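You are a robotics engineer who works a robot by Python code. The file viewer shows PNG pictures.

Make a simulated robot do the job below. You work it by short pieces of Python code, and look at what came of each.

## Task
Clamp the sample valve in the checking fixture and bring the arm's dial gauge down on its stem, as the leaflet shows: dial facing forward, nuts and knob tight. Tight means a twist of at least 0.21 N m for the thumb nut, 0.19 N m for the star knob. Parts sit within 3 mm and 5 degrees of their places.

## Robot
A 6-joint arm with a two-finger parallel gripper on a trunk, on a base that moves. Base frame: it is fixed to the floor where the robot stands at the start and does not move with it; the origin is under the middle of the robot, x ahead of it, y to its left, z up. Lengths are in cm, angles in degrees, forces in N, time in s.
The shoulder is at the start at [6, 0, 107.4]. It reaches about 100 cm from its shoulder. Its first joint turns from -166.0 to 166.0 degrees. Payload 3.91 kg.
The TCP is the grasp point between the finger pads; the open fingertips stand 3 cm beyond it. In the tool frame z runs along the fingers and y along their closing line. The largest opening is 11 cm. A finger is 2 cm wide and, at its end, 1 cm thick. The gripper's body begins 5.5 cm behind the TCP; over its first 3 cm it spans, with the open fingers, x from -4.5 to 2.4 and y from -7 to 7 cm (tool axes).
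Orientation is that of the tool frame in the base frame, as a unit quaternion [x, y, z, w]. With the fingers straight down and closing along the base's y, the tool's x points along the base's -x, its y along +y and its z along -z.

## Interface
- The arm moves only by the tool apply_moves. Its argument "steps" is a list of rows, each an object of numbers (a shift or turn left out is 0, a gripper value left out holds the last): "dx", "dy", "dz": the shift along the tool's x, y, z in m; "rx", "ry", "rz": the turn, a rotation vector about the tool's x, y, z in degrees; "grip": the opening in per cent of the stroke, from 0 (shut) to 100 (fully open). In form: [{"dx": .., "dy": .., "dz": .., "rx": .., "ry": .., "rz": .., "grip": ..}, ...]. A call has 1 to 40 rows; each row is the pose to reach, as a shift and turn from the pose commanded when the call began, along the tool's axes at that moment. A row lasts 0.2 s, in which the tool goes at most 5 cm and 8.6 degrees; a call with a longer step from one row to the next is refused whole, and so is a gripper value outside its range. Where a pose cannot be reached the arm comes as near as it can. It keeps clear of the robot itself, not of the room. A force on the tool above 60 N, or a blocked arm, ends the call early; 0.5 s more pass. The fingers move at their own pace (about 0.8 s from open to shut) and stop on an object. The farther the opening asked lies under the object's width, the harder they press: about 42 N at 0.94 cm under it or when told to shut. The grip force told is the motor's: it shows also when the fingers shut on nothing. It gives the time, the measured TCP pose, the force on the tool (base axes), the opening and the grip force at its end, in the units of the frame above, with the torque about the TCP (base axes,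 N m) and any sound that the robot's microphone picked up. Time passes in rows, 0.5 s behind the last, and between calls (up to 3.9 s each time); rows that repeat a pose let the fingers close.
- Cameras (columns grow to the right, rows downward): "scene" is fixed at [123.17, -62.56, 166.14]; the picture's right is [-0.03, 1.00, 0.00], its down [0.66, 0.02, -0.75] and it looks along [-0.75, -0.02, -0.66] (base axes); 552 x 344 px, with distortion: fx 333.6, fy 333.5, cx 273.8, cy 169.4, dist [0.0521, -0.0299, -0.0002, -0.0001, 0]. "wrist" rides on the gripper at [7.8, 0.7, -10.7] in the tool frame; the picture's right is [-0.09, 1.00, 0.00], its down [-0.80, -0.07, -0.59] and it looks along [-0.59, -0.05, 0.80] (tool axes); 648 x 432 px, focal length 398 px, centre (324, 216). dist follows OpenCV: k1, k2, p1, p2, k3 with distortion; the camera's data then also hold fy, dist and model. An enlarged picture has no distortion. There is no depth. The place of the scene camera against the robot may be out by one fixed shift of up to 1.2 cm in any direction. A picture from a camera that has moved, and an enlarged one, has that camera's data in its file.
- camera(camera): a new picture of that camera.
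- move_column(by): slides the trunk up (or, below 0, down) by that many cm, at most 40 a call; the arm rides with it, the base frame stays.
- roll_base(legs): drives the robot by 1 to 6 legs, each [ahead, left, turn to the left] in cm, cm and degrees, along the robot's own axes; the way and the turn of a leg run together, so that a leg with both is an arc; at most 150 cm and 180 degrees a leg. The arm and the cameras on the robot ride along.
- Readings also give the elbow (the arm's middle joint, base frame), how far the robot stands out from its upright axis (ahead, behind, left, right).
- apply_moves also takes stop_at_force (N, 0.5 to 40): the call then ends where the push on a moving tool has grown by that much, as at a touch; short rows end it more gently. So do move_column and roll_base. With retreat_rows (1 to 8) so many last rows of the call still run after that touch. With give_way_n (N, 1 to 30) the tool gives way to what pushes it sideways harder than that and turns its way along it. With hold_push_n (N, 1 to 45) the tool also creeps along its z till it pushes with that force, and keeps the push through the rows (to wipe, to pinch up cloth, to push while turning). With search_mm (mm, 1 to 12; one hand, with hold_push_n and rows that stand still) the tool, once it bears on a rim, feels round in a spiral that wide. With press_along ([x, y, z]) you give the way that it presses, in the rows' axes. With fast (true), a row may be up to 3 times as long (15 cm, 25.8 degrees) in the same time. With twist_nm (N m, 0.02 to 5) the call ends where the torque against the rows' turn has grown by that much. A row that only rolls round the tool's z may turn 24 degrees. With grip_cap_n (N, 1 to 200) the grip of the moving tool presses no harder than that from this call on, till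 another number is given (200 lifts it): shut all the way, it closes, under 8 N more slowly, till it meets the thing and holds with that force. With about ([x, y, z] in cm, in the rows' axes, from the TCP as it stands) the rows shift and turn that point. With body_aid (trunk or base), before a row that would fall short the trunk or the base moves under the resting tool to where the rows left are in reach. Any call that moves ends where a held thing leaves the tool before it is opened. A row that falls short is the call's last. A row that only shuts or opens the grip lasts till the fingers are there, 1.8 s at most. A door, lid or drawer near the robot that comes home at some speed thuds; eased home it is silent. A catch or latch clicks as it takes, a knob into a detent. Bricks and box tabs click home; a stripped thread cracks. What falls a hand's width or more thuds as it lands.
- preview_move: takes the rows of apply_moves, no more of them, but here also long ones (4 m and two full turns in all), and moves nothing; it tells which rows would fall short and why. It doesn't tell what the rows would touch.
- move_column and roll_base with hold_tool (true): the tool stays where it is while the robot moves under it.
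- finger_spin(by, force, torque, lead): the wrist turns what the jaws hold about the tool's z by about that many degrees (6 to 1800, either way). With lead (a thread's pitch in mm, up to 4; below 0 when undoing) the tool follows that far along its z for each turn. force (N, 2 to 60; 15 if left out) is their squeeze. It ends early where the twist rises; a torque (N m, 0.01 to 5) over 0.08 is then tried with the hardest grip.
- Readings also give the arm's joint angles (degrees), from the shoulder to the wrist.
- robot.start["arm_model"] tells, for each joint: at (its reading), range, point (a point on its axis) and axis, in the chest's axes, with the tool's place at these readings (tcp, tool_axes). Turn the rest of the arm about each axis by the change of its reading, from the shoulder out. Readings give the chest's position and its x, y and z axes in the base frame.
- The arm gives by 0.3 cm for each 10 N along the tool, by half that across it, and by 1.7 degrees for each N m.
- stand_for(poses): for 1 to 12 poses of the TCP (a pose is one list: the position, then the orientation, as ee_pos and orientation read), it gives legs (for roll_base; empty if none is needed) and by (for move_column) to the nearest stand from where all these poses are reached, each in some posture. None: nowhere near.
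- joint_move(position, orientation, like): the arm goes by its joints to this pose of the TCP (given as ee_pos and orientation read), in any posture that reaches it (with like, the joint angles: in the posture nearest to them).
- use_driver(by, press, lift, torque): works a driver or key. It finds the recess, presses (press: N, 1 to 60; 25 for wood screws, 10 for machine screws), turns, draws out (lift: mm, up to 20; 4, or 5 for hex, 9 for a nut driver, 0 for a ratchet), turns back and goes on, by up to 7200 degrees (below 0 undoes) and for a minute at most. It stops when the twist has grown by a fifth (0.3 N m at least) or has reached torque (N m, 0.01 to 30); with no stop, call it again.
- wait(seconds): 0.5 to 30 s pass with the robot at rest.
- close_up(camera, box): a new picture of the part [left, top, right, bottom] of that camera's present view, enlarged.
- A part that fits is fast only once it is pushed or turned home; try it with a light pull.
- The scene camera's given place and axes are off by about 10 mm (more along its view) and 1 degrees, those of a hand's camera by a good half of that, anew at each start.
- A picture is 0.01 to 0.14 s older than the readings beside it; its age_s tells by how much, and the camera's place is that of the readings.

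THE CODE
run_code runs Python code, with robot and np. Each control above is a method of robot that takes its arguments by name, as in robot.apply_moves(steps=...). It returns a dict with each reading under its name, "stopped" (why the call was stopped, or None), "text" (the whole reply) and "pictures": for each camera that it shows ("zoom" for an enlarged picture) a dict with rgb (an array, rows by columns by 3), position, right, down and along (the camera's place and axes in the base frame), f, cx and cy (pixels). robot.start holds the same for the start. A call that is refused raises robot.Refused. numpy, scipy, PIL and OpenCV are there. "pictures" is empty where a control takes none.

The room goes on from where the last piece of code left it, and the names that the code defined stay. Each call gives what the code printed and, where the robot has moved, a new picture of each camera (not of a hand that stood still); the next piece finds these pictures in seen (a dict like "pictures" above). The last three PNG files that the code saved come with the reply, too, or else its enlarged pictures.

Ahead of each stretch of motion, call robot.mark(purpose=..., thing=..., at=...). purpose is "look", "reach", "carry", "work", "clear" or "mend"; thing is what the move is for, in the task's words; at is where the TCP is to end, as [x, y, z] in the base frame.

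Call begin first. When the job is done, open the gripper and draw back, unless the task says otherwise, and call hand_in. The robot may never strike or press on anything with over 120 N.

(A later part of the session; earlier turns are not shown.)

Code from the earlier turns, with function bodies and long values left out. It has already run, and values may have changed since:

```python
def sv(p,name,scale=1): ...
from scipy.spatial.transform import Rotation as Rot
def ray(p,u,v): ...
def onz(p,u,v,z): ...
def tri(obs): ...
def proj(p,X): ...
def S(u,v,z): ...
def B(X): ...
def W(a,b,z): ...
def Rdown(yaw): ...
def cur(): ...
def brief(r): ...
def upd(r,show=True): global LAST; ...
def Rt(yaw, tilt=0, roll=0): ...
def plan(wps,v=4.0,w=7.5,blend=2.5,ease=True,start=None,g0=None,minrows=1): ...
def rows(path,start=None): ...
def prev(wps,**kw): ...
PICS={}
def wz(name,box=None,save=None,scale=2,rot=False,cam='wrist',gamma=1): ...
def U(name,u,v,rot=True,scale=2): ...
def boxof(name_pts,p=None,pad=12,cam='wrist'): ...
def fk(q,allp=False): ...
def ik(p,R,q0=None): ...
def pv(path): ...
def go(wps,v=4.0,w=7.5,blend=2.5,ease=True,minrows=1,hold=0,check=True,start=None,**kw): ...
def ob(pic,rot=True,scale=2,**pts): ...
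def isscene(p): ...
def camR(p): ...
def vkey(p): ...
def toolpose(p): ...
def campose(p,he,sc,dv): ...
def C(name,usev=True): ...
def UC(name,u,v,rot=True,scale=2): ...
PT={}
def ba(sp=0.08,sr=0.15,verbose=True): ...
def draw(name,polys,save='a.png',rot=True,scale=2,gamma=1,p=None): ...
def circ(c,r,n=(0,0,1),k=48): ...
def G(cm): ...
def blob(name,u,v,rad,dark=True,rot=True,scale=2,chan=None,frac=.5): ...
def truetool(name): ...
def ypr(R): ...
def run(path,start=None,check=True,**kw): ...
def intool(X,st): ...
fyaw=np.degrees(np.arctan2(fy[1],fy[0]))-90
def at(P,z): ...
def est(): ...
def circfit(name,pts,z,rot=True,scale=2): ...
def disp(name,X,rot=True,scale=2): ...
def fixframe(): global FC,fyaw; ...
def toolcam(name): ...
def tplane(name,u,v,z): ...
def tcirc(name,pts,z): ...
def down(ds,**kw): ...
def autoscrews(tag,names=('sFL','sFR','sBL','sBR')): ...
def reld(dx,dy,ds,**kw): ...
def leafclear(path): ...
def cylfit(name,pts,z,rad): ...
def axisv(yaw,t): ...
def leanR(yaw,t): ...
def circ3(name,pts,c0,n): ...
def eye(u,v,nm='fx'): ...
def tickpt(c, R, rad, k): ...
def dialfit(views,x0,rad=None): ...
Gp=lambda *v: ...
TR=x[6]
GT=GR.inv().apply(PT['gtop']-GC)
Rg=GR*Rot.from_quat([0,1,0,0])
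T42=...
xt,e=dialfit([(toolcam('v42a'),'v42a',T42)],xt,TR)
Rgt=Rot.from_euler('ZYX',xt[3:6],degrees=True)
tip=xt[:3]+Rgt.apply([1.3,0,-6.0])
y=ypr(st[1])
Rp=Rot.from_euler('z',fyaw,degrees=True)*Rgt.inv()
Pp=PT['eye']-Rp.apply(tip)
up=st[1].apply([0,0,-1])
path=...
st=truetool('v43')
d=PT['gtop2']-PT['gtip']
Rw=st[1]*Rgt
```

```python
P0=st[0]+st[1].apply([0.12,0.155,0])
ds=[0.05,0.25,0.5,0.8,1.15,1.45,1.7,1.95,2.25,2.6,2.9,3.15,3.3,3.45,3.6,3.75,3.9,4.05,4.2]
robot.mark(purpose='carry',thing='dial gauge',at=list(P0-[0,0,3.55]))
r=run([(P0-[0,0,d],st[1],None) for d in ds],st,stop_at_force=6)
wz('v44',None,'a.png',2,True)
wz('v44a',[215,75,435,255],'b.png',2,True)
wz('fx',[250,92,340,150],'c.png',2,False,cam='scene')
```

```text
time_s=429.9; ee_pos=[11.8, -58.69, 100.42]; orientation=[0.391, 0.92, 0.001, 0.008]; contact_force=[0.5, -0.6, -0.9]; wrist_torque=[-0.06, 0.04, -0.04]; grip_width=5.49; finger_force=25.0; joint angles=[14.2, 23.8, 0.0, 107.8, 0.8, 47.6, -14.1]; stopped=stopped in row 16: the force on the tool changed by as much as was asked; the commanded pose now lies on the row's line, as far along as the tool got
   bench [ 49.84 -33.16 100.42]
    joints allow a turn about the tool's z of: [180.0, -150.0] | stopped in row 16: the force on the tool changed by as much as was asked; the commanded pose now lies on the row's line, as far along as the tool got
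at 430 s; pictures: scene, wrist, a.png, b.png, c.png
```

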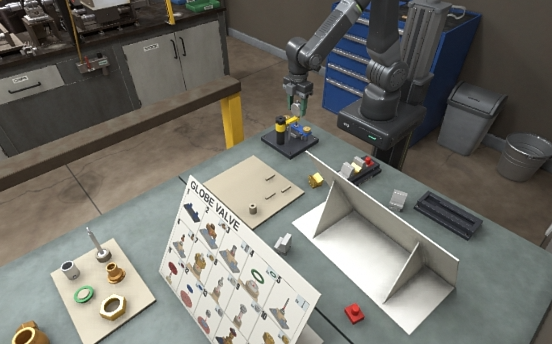

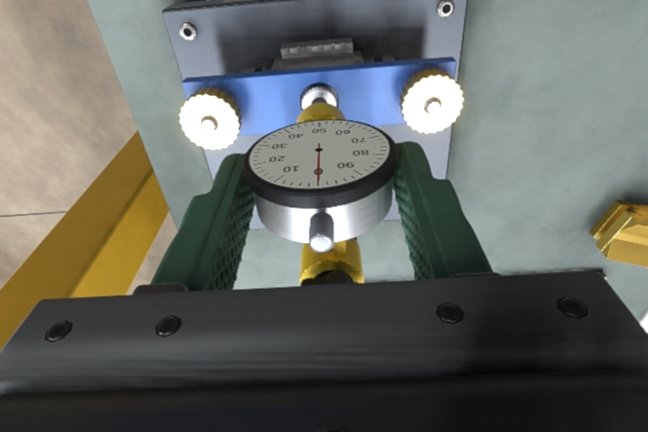

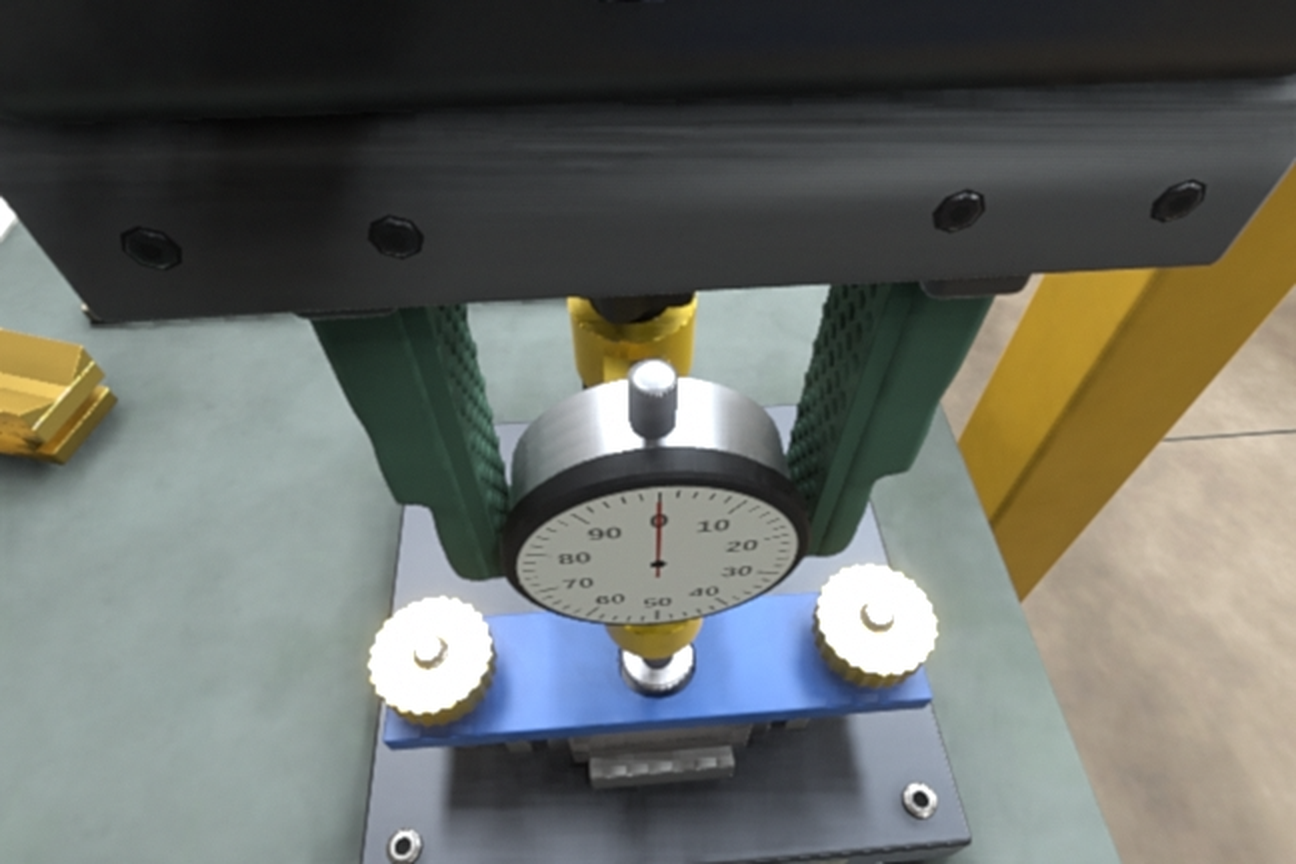

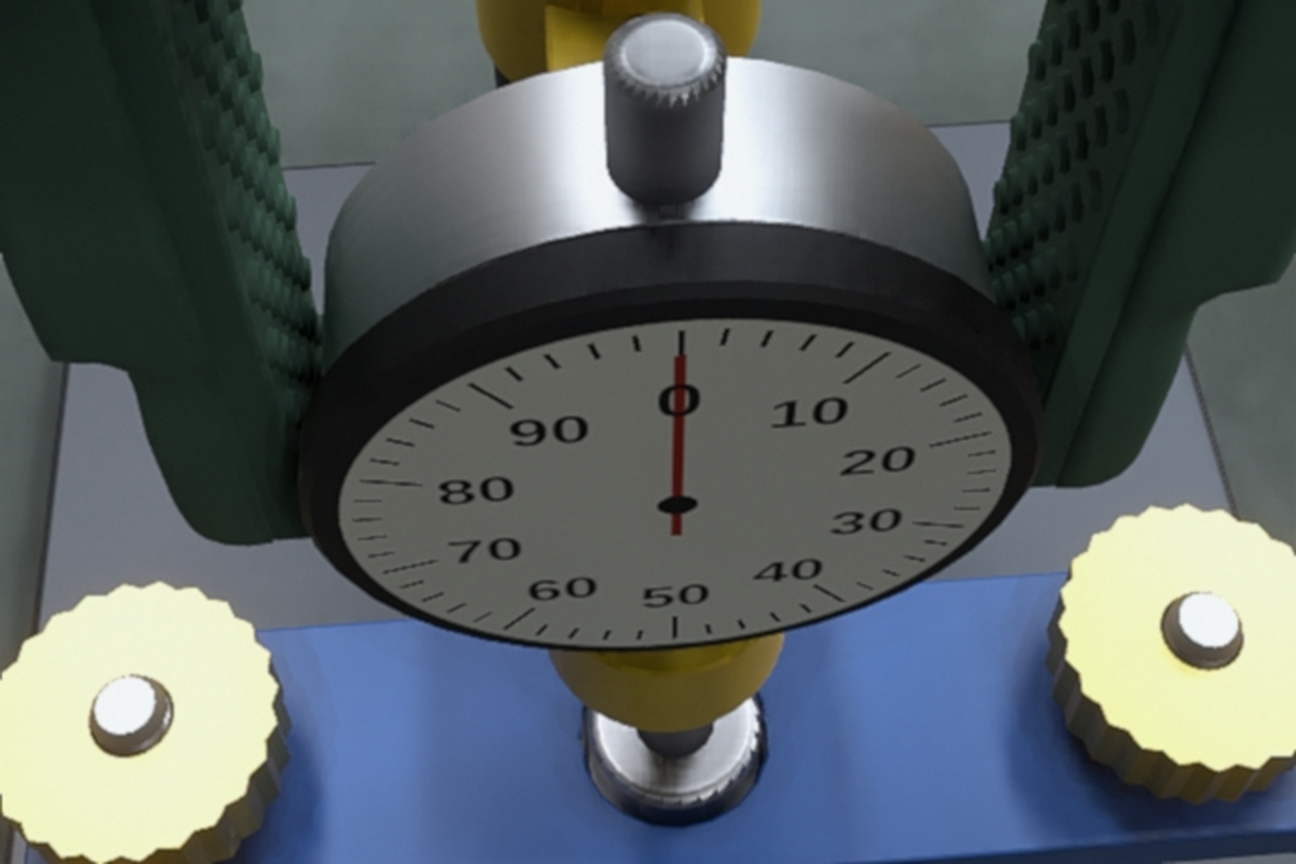

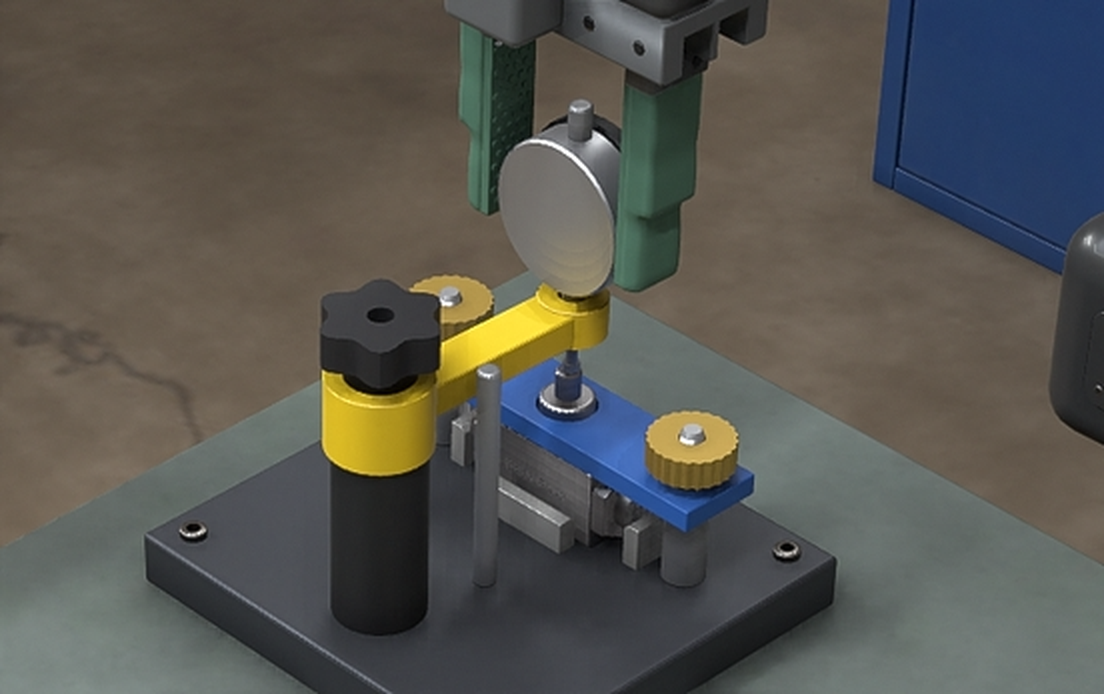

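```python
st=est()
print(st[0], ypr(st[1]))
goal=W(47,-33,112)
robot.mark(purpose='clear',thing='dial gauge',at=[float(x) for x in goal])
r=run([(st[0],st[1],G(7.4))],st)
print(r['text'] if isinstance(r,dict) else r)
```

```text
[ 11.84 -58.76 100.44] [-46.05   0.81   0.42]
time_s=430.4; ee_pos=[11.82, -58.66, 100.37]; orientation=[0.391, 0.92, 0.001, 0.008]; contact_force=[0.2, 0.2, -0.2]; wrist_torque=[-0.02, 0.0, 0.01]; grip_width=7.4; finger_force=0.1; joint angles=[14.2, 23.9, 0.0, 107.8, 0.8, 47.5, -14.1]; stopped=None
   bench [ 49.84 -33.12 100.37]
    mean force: [-0.27, -0.36, -0.5] | joints allow a turn about the tool's z of: [180.0, -150.0]
time_s: 430.4
ee_pos: [11.82, -58.66, 100.37]
orientation: [0.391, 0.92, 0.001, 0.008]
contact_force: [0.2, 0.2, -0.2]
mean force: [-0.27, -0.36, -0.5]
wrist_torque: [-0.02, 0.0, 0.01]
grip_width: 7.4
finger_force: 0.1
joint angles: [14.2, 23.9, 0.0, 107.8, 0.8, 47.5, -14.1]
elbow: [5.3, -34.92, 148.78]
joints allow a turn about the tool's z of: [180.0, -150.0]
trunk travel left (down, up): [-48.9, 5.1]
robot x, y, heading: [-5.48, -19.83, -45.3]
stands out: [46.8, 28.0, 28.0, 28.0]
chest position: [-5.43, -19.77, 107.48]
chest axes: [[0.7019, -0.7122, -0.0006], [0.7122, 0.7019, 0.0004], [0.0002, -0.0007, 1.0]]
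at 430 s; pictures: scene, wrist
```

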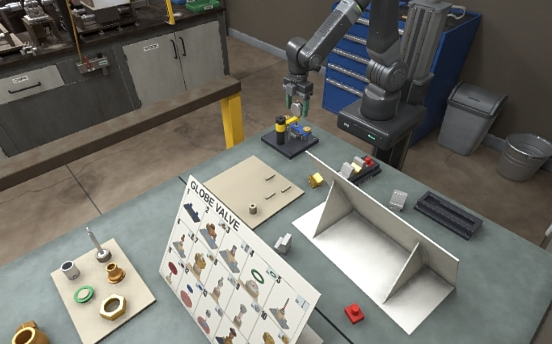

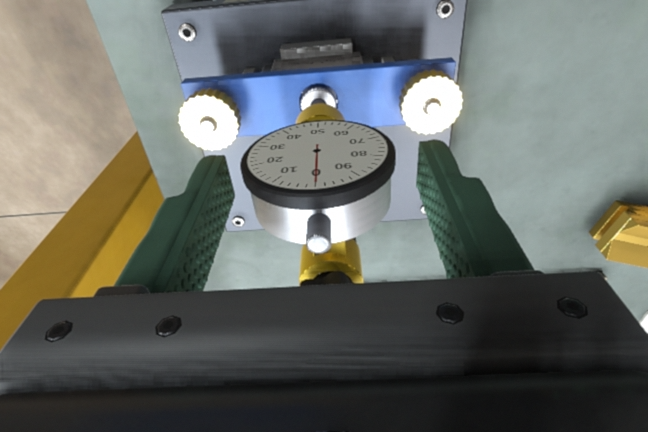

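```python
st=est()
r=run(plan([(at(st[0],109),st[1]),(goal,None)],start=st),st)
```

```text
time_s=431.9; ee_pos=[9.67, -56.55, 112.23]; orientation=[0.391, 0.92, 0.001, 0.009]; contact_force=[0.5, -0.4, 0.3]; wrist_torque=[-0.02, -0.01, 0.02]; grip_width=7.4; finger_force=0.1; joint angles=[15.5, 9.2, 0.0, 102.3, 0.7, 67.7, -15.1]; stopped=None
   bench [ 46.82 -33.15 112.23]
    joints allow a turn about the tool's z of: [180.0, -150.0]
at 432 s; pictures: scene, wrist
```

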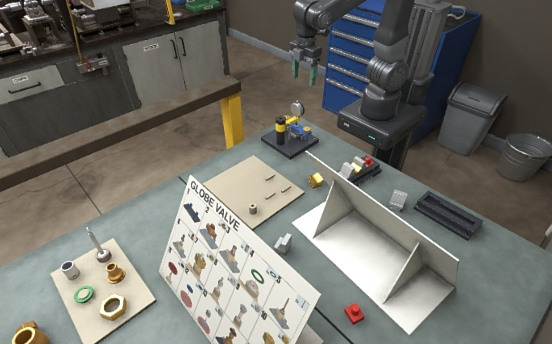

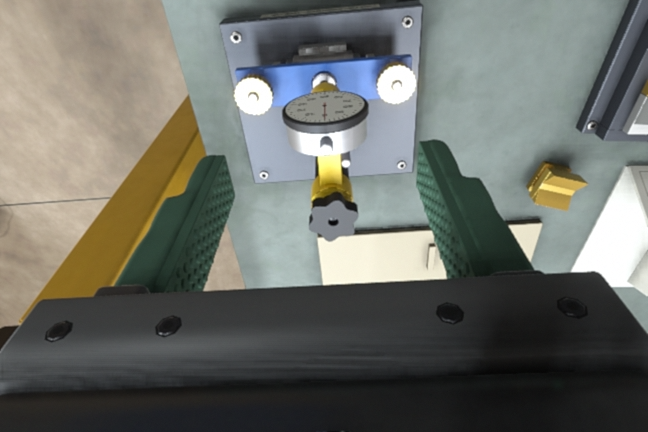

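```python
wz('fx',[250,92,340,150],'c.png',2,False,cam='scene')
wz('fin',[215,20,435,250],'d.png',2,True)
```

```text
at 432 s; pictures: c.png, d.png
```

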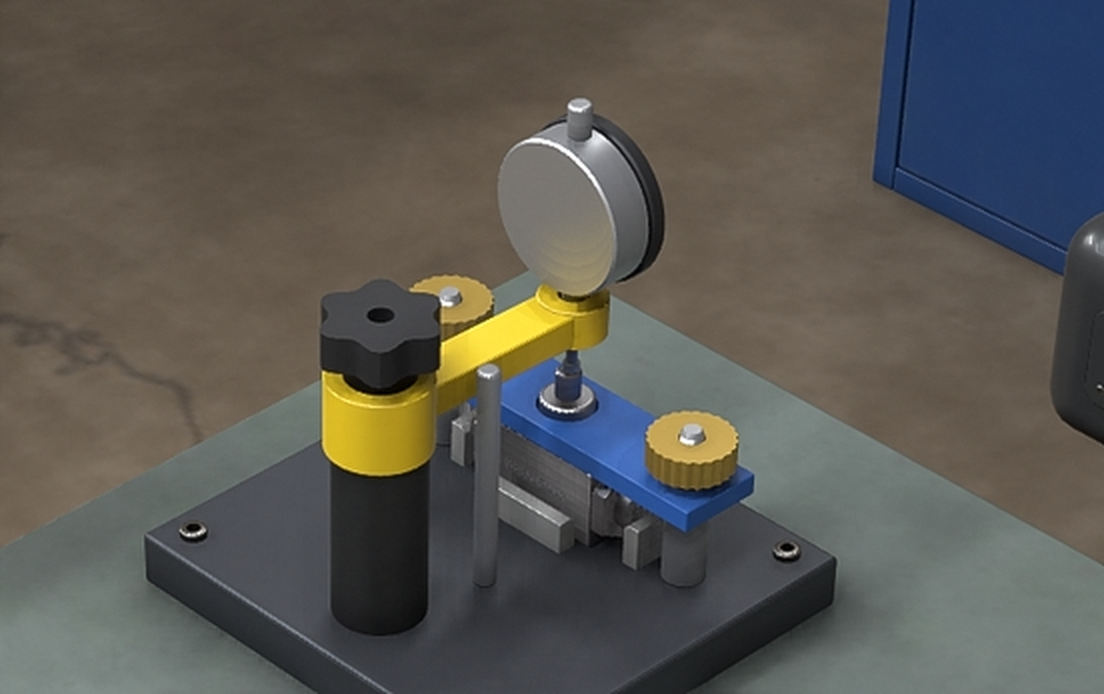

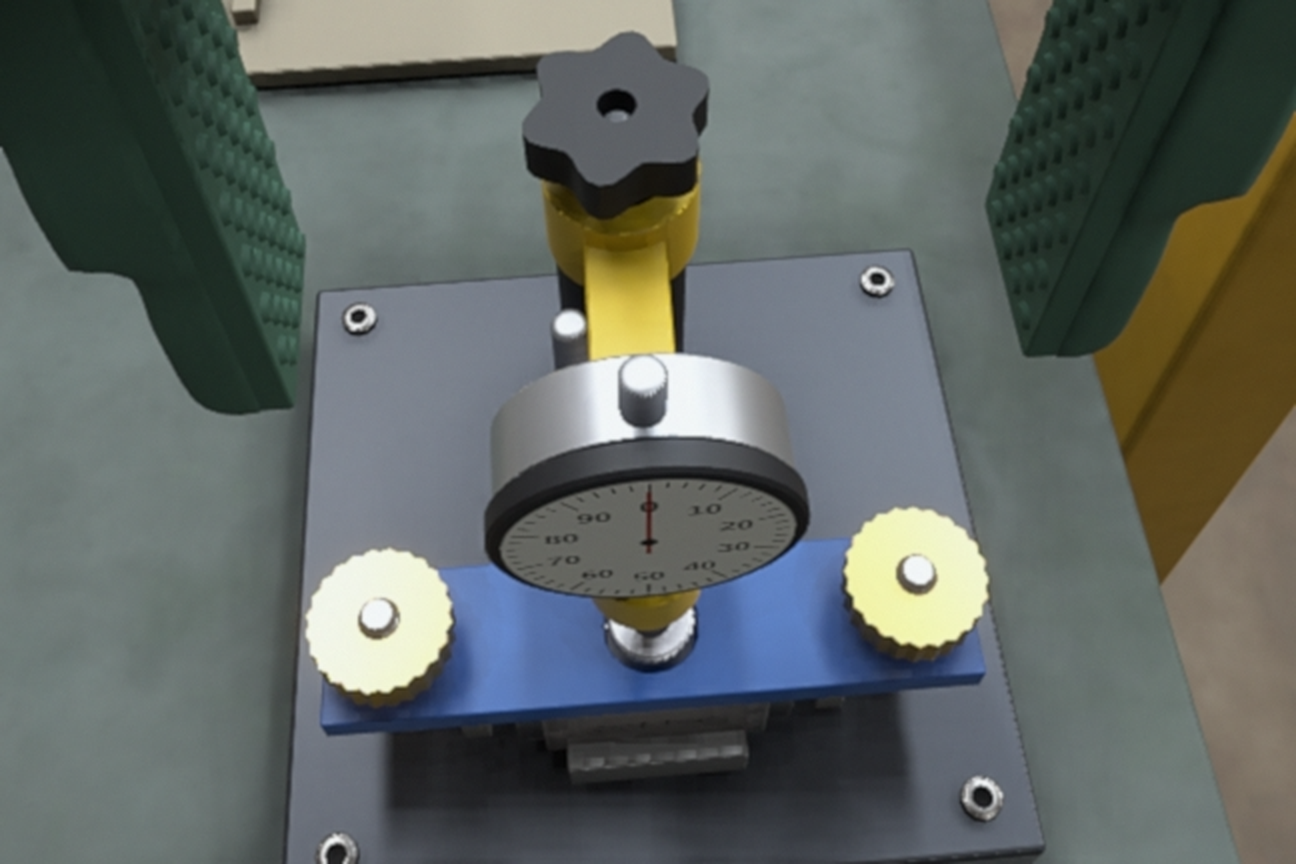

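```python
wz('tip',[282,108,312,132],'e.png',2,False,cam='scene')
print(np.degrees(np.arctan2(510-530,808-487)), np.degrees(np.arctan2(682-730,982-325)), np.degrees(np.arctan2(572-617,917-378)))
```

```text
-3.5652219275972996 -4.1785689688894685 -4.772438831684699
at 432 s; pictures: e.png
```

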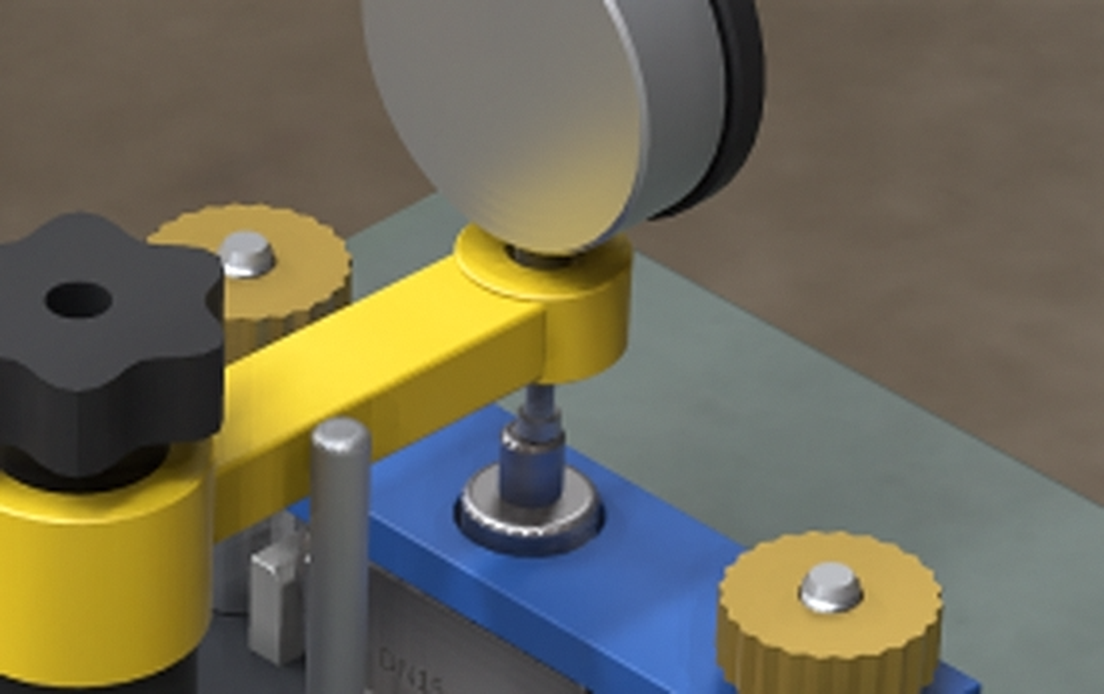

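Request:
hand_in()

```text
Handed in.
```

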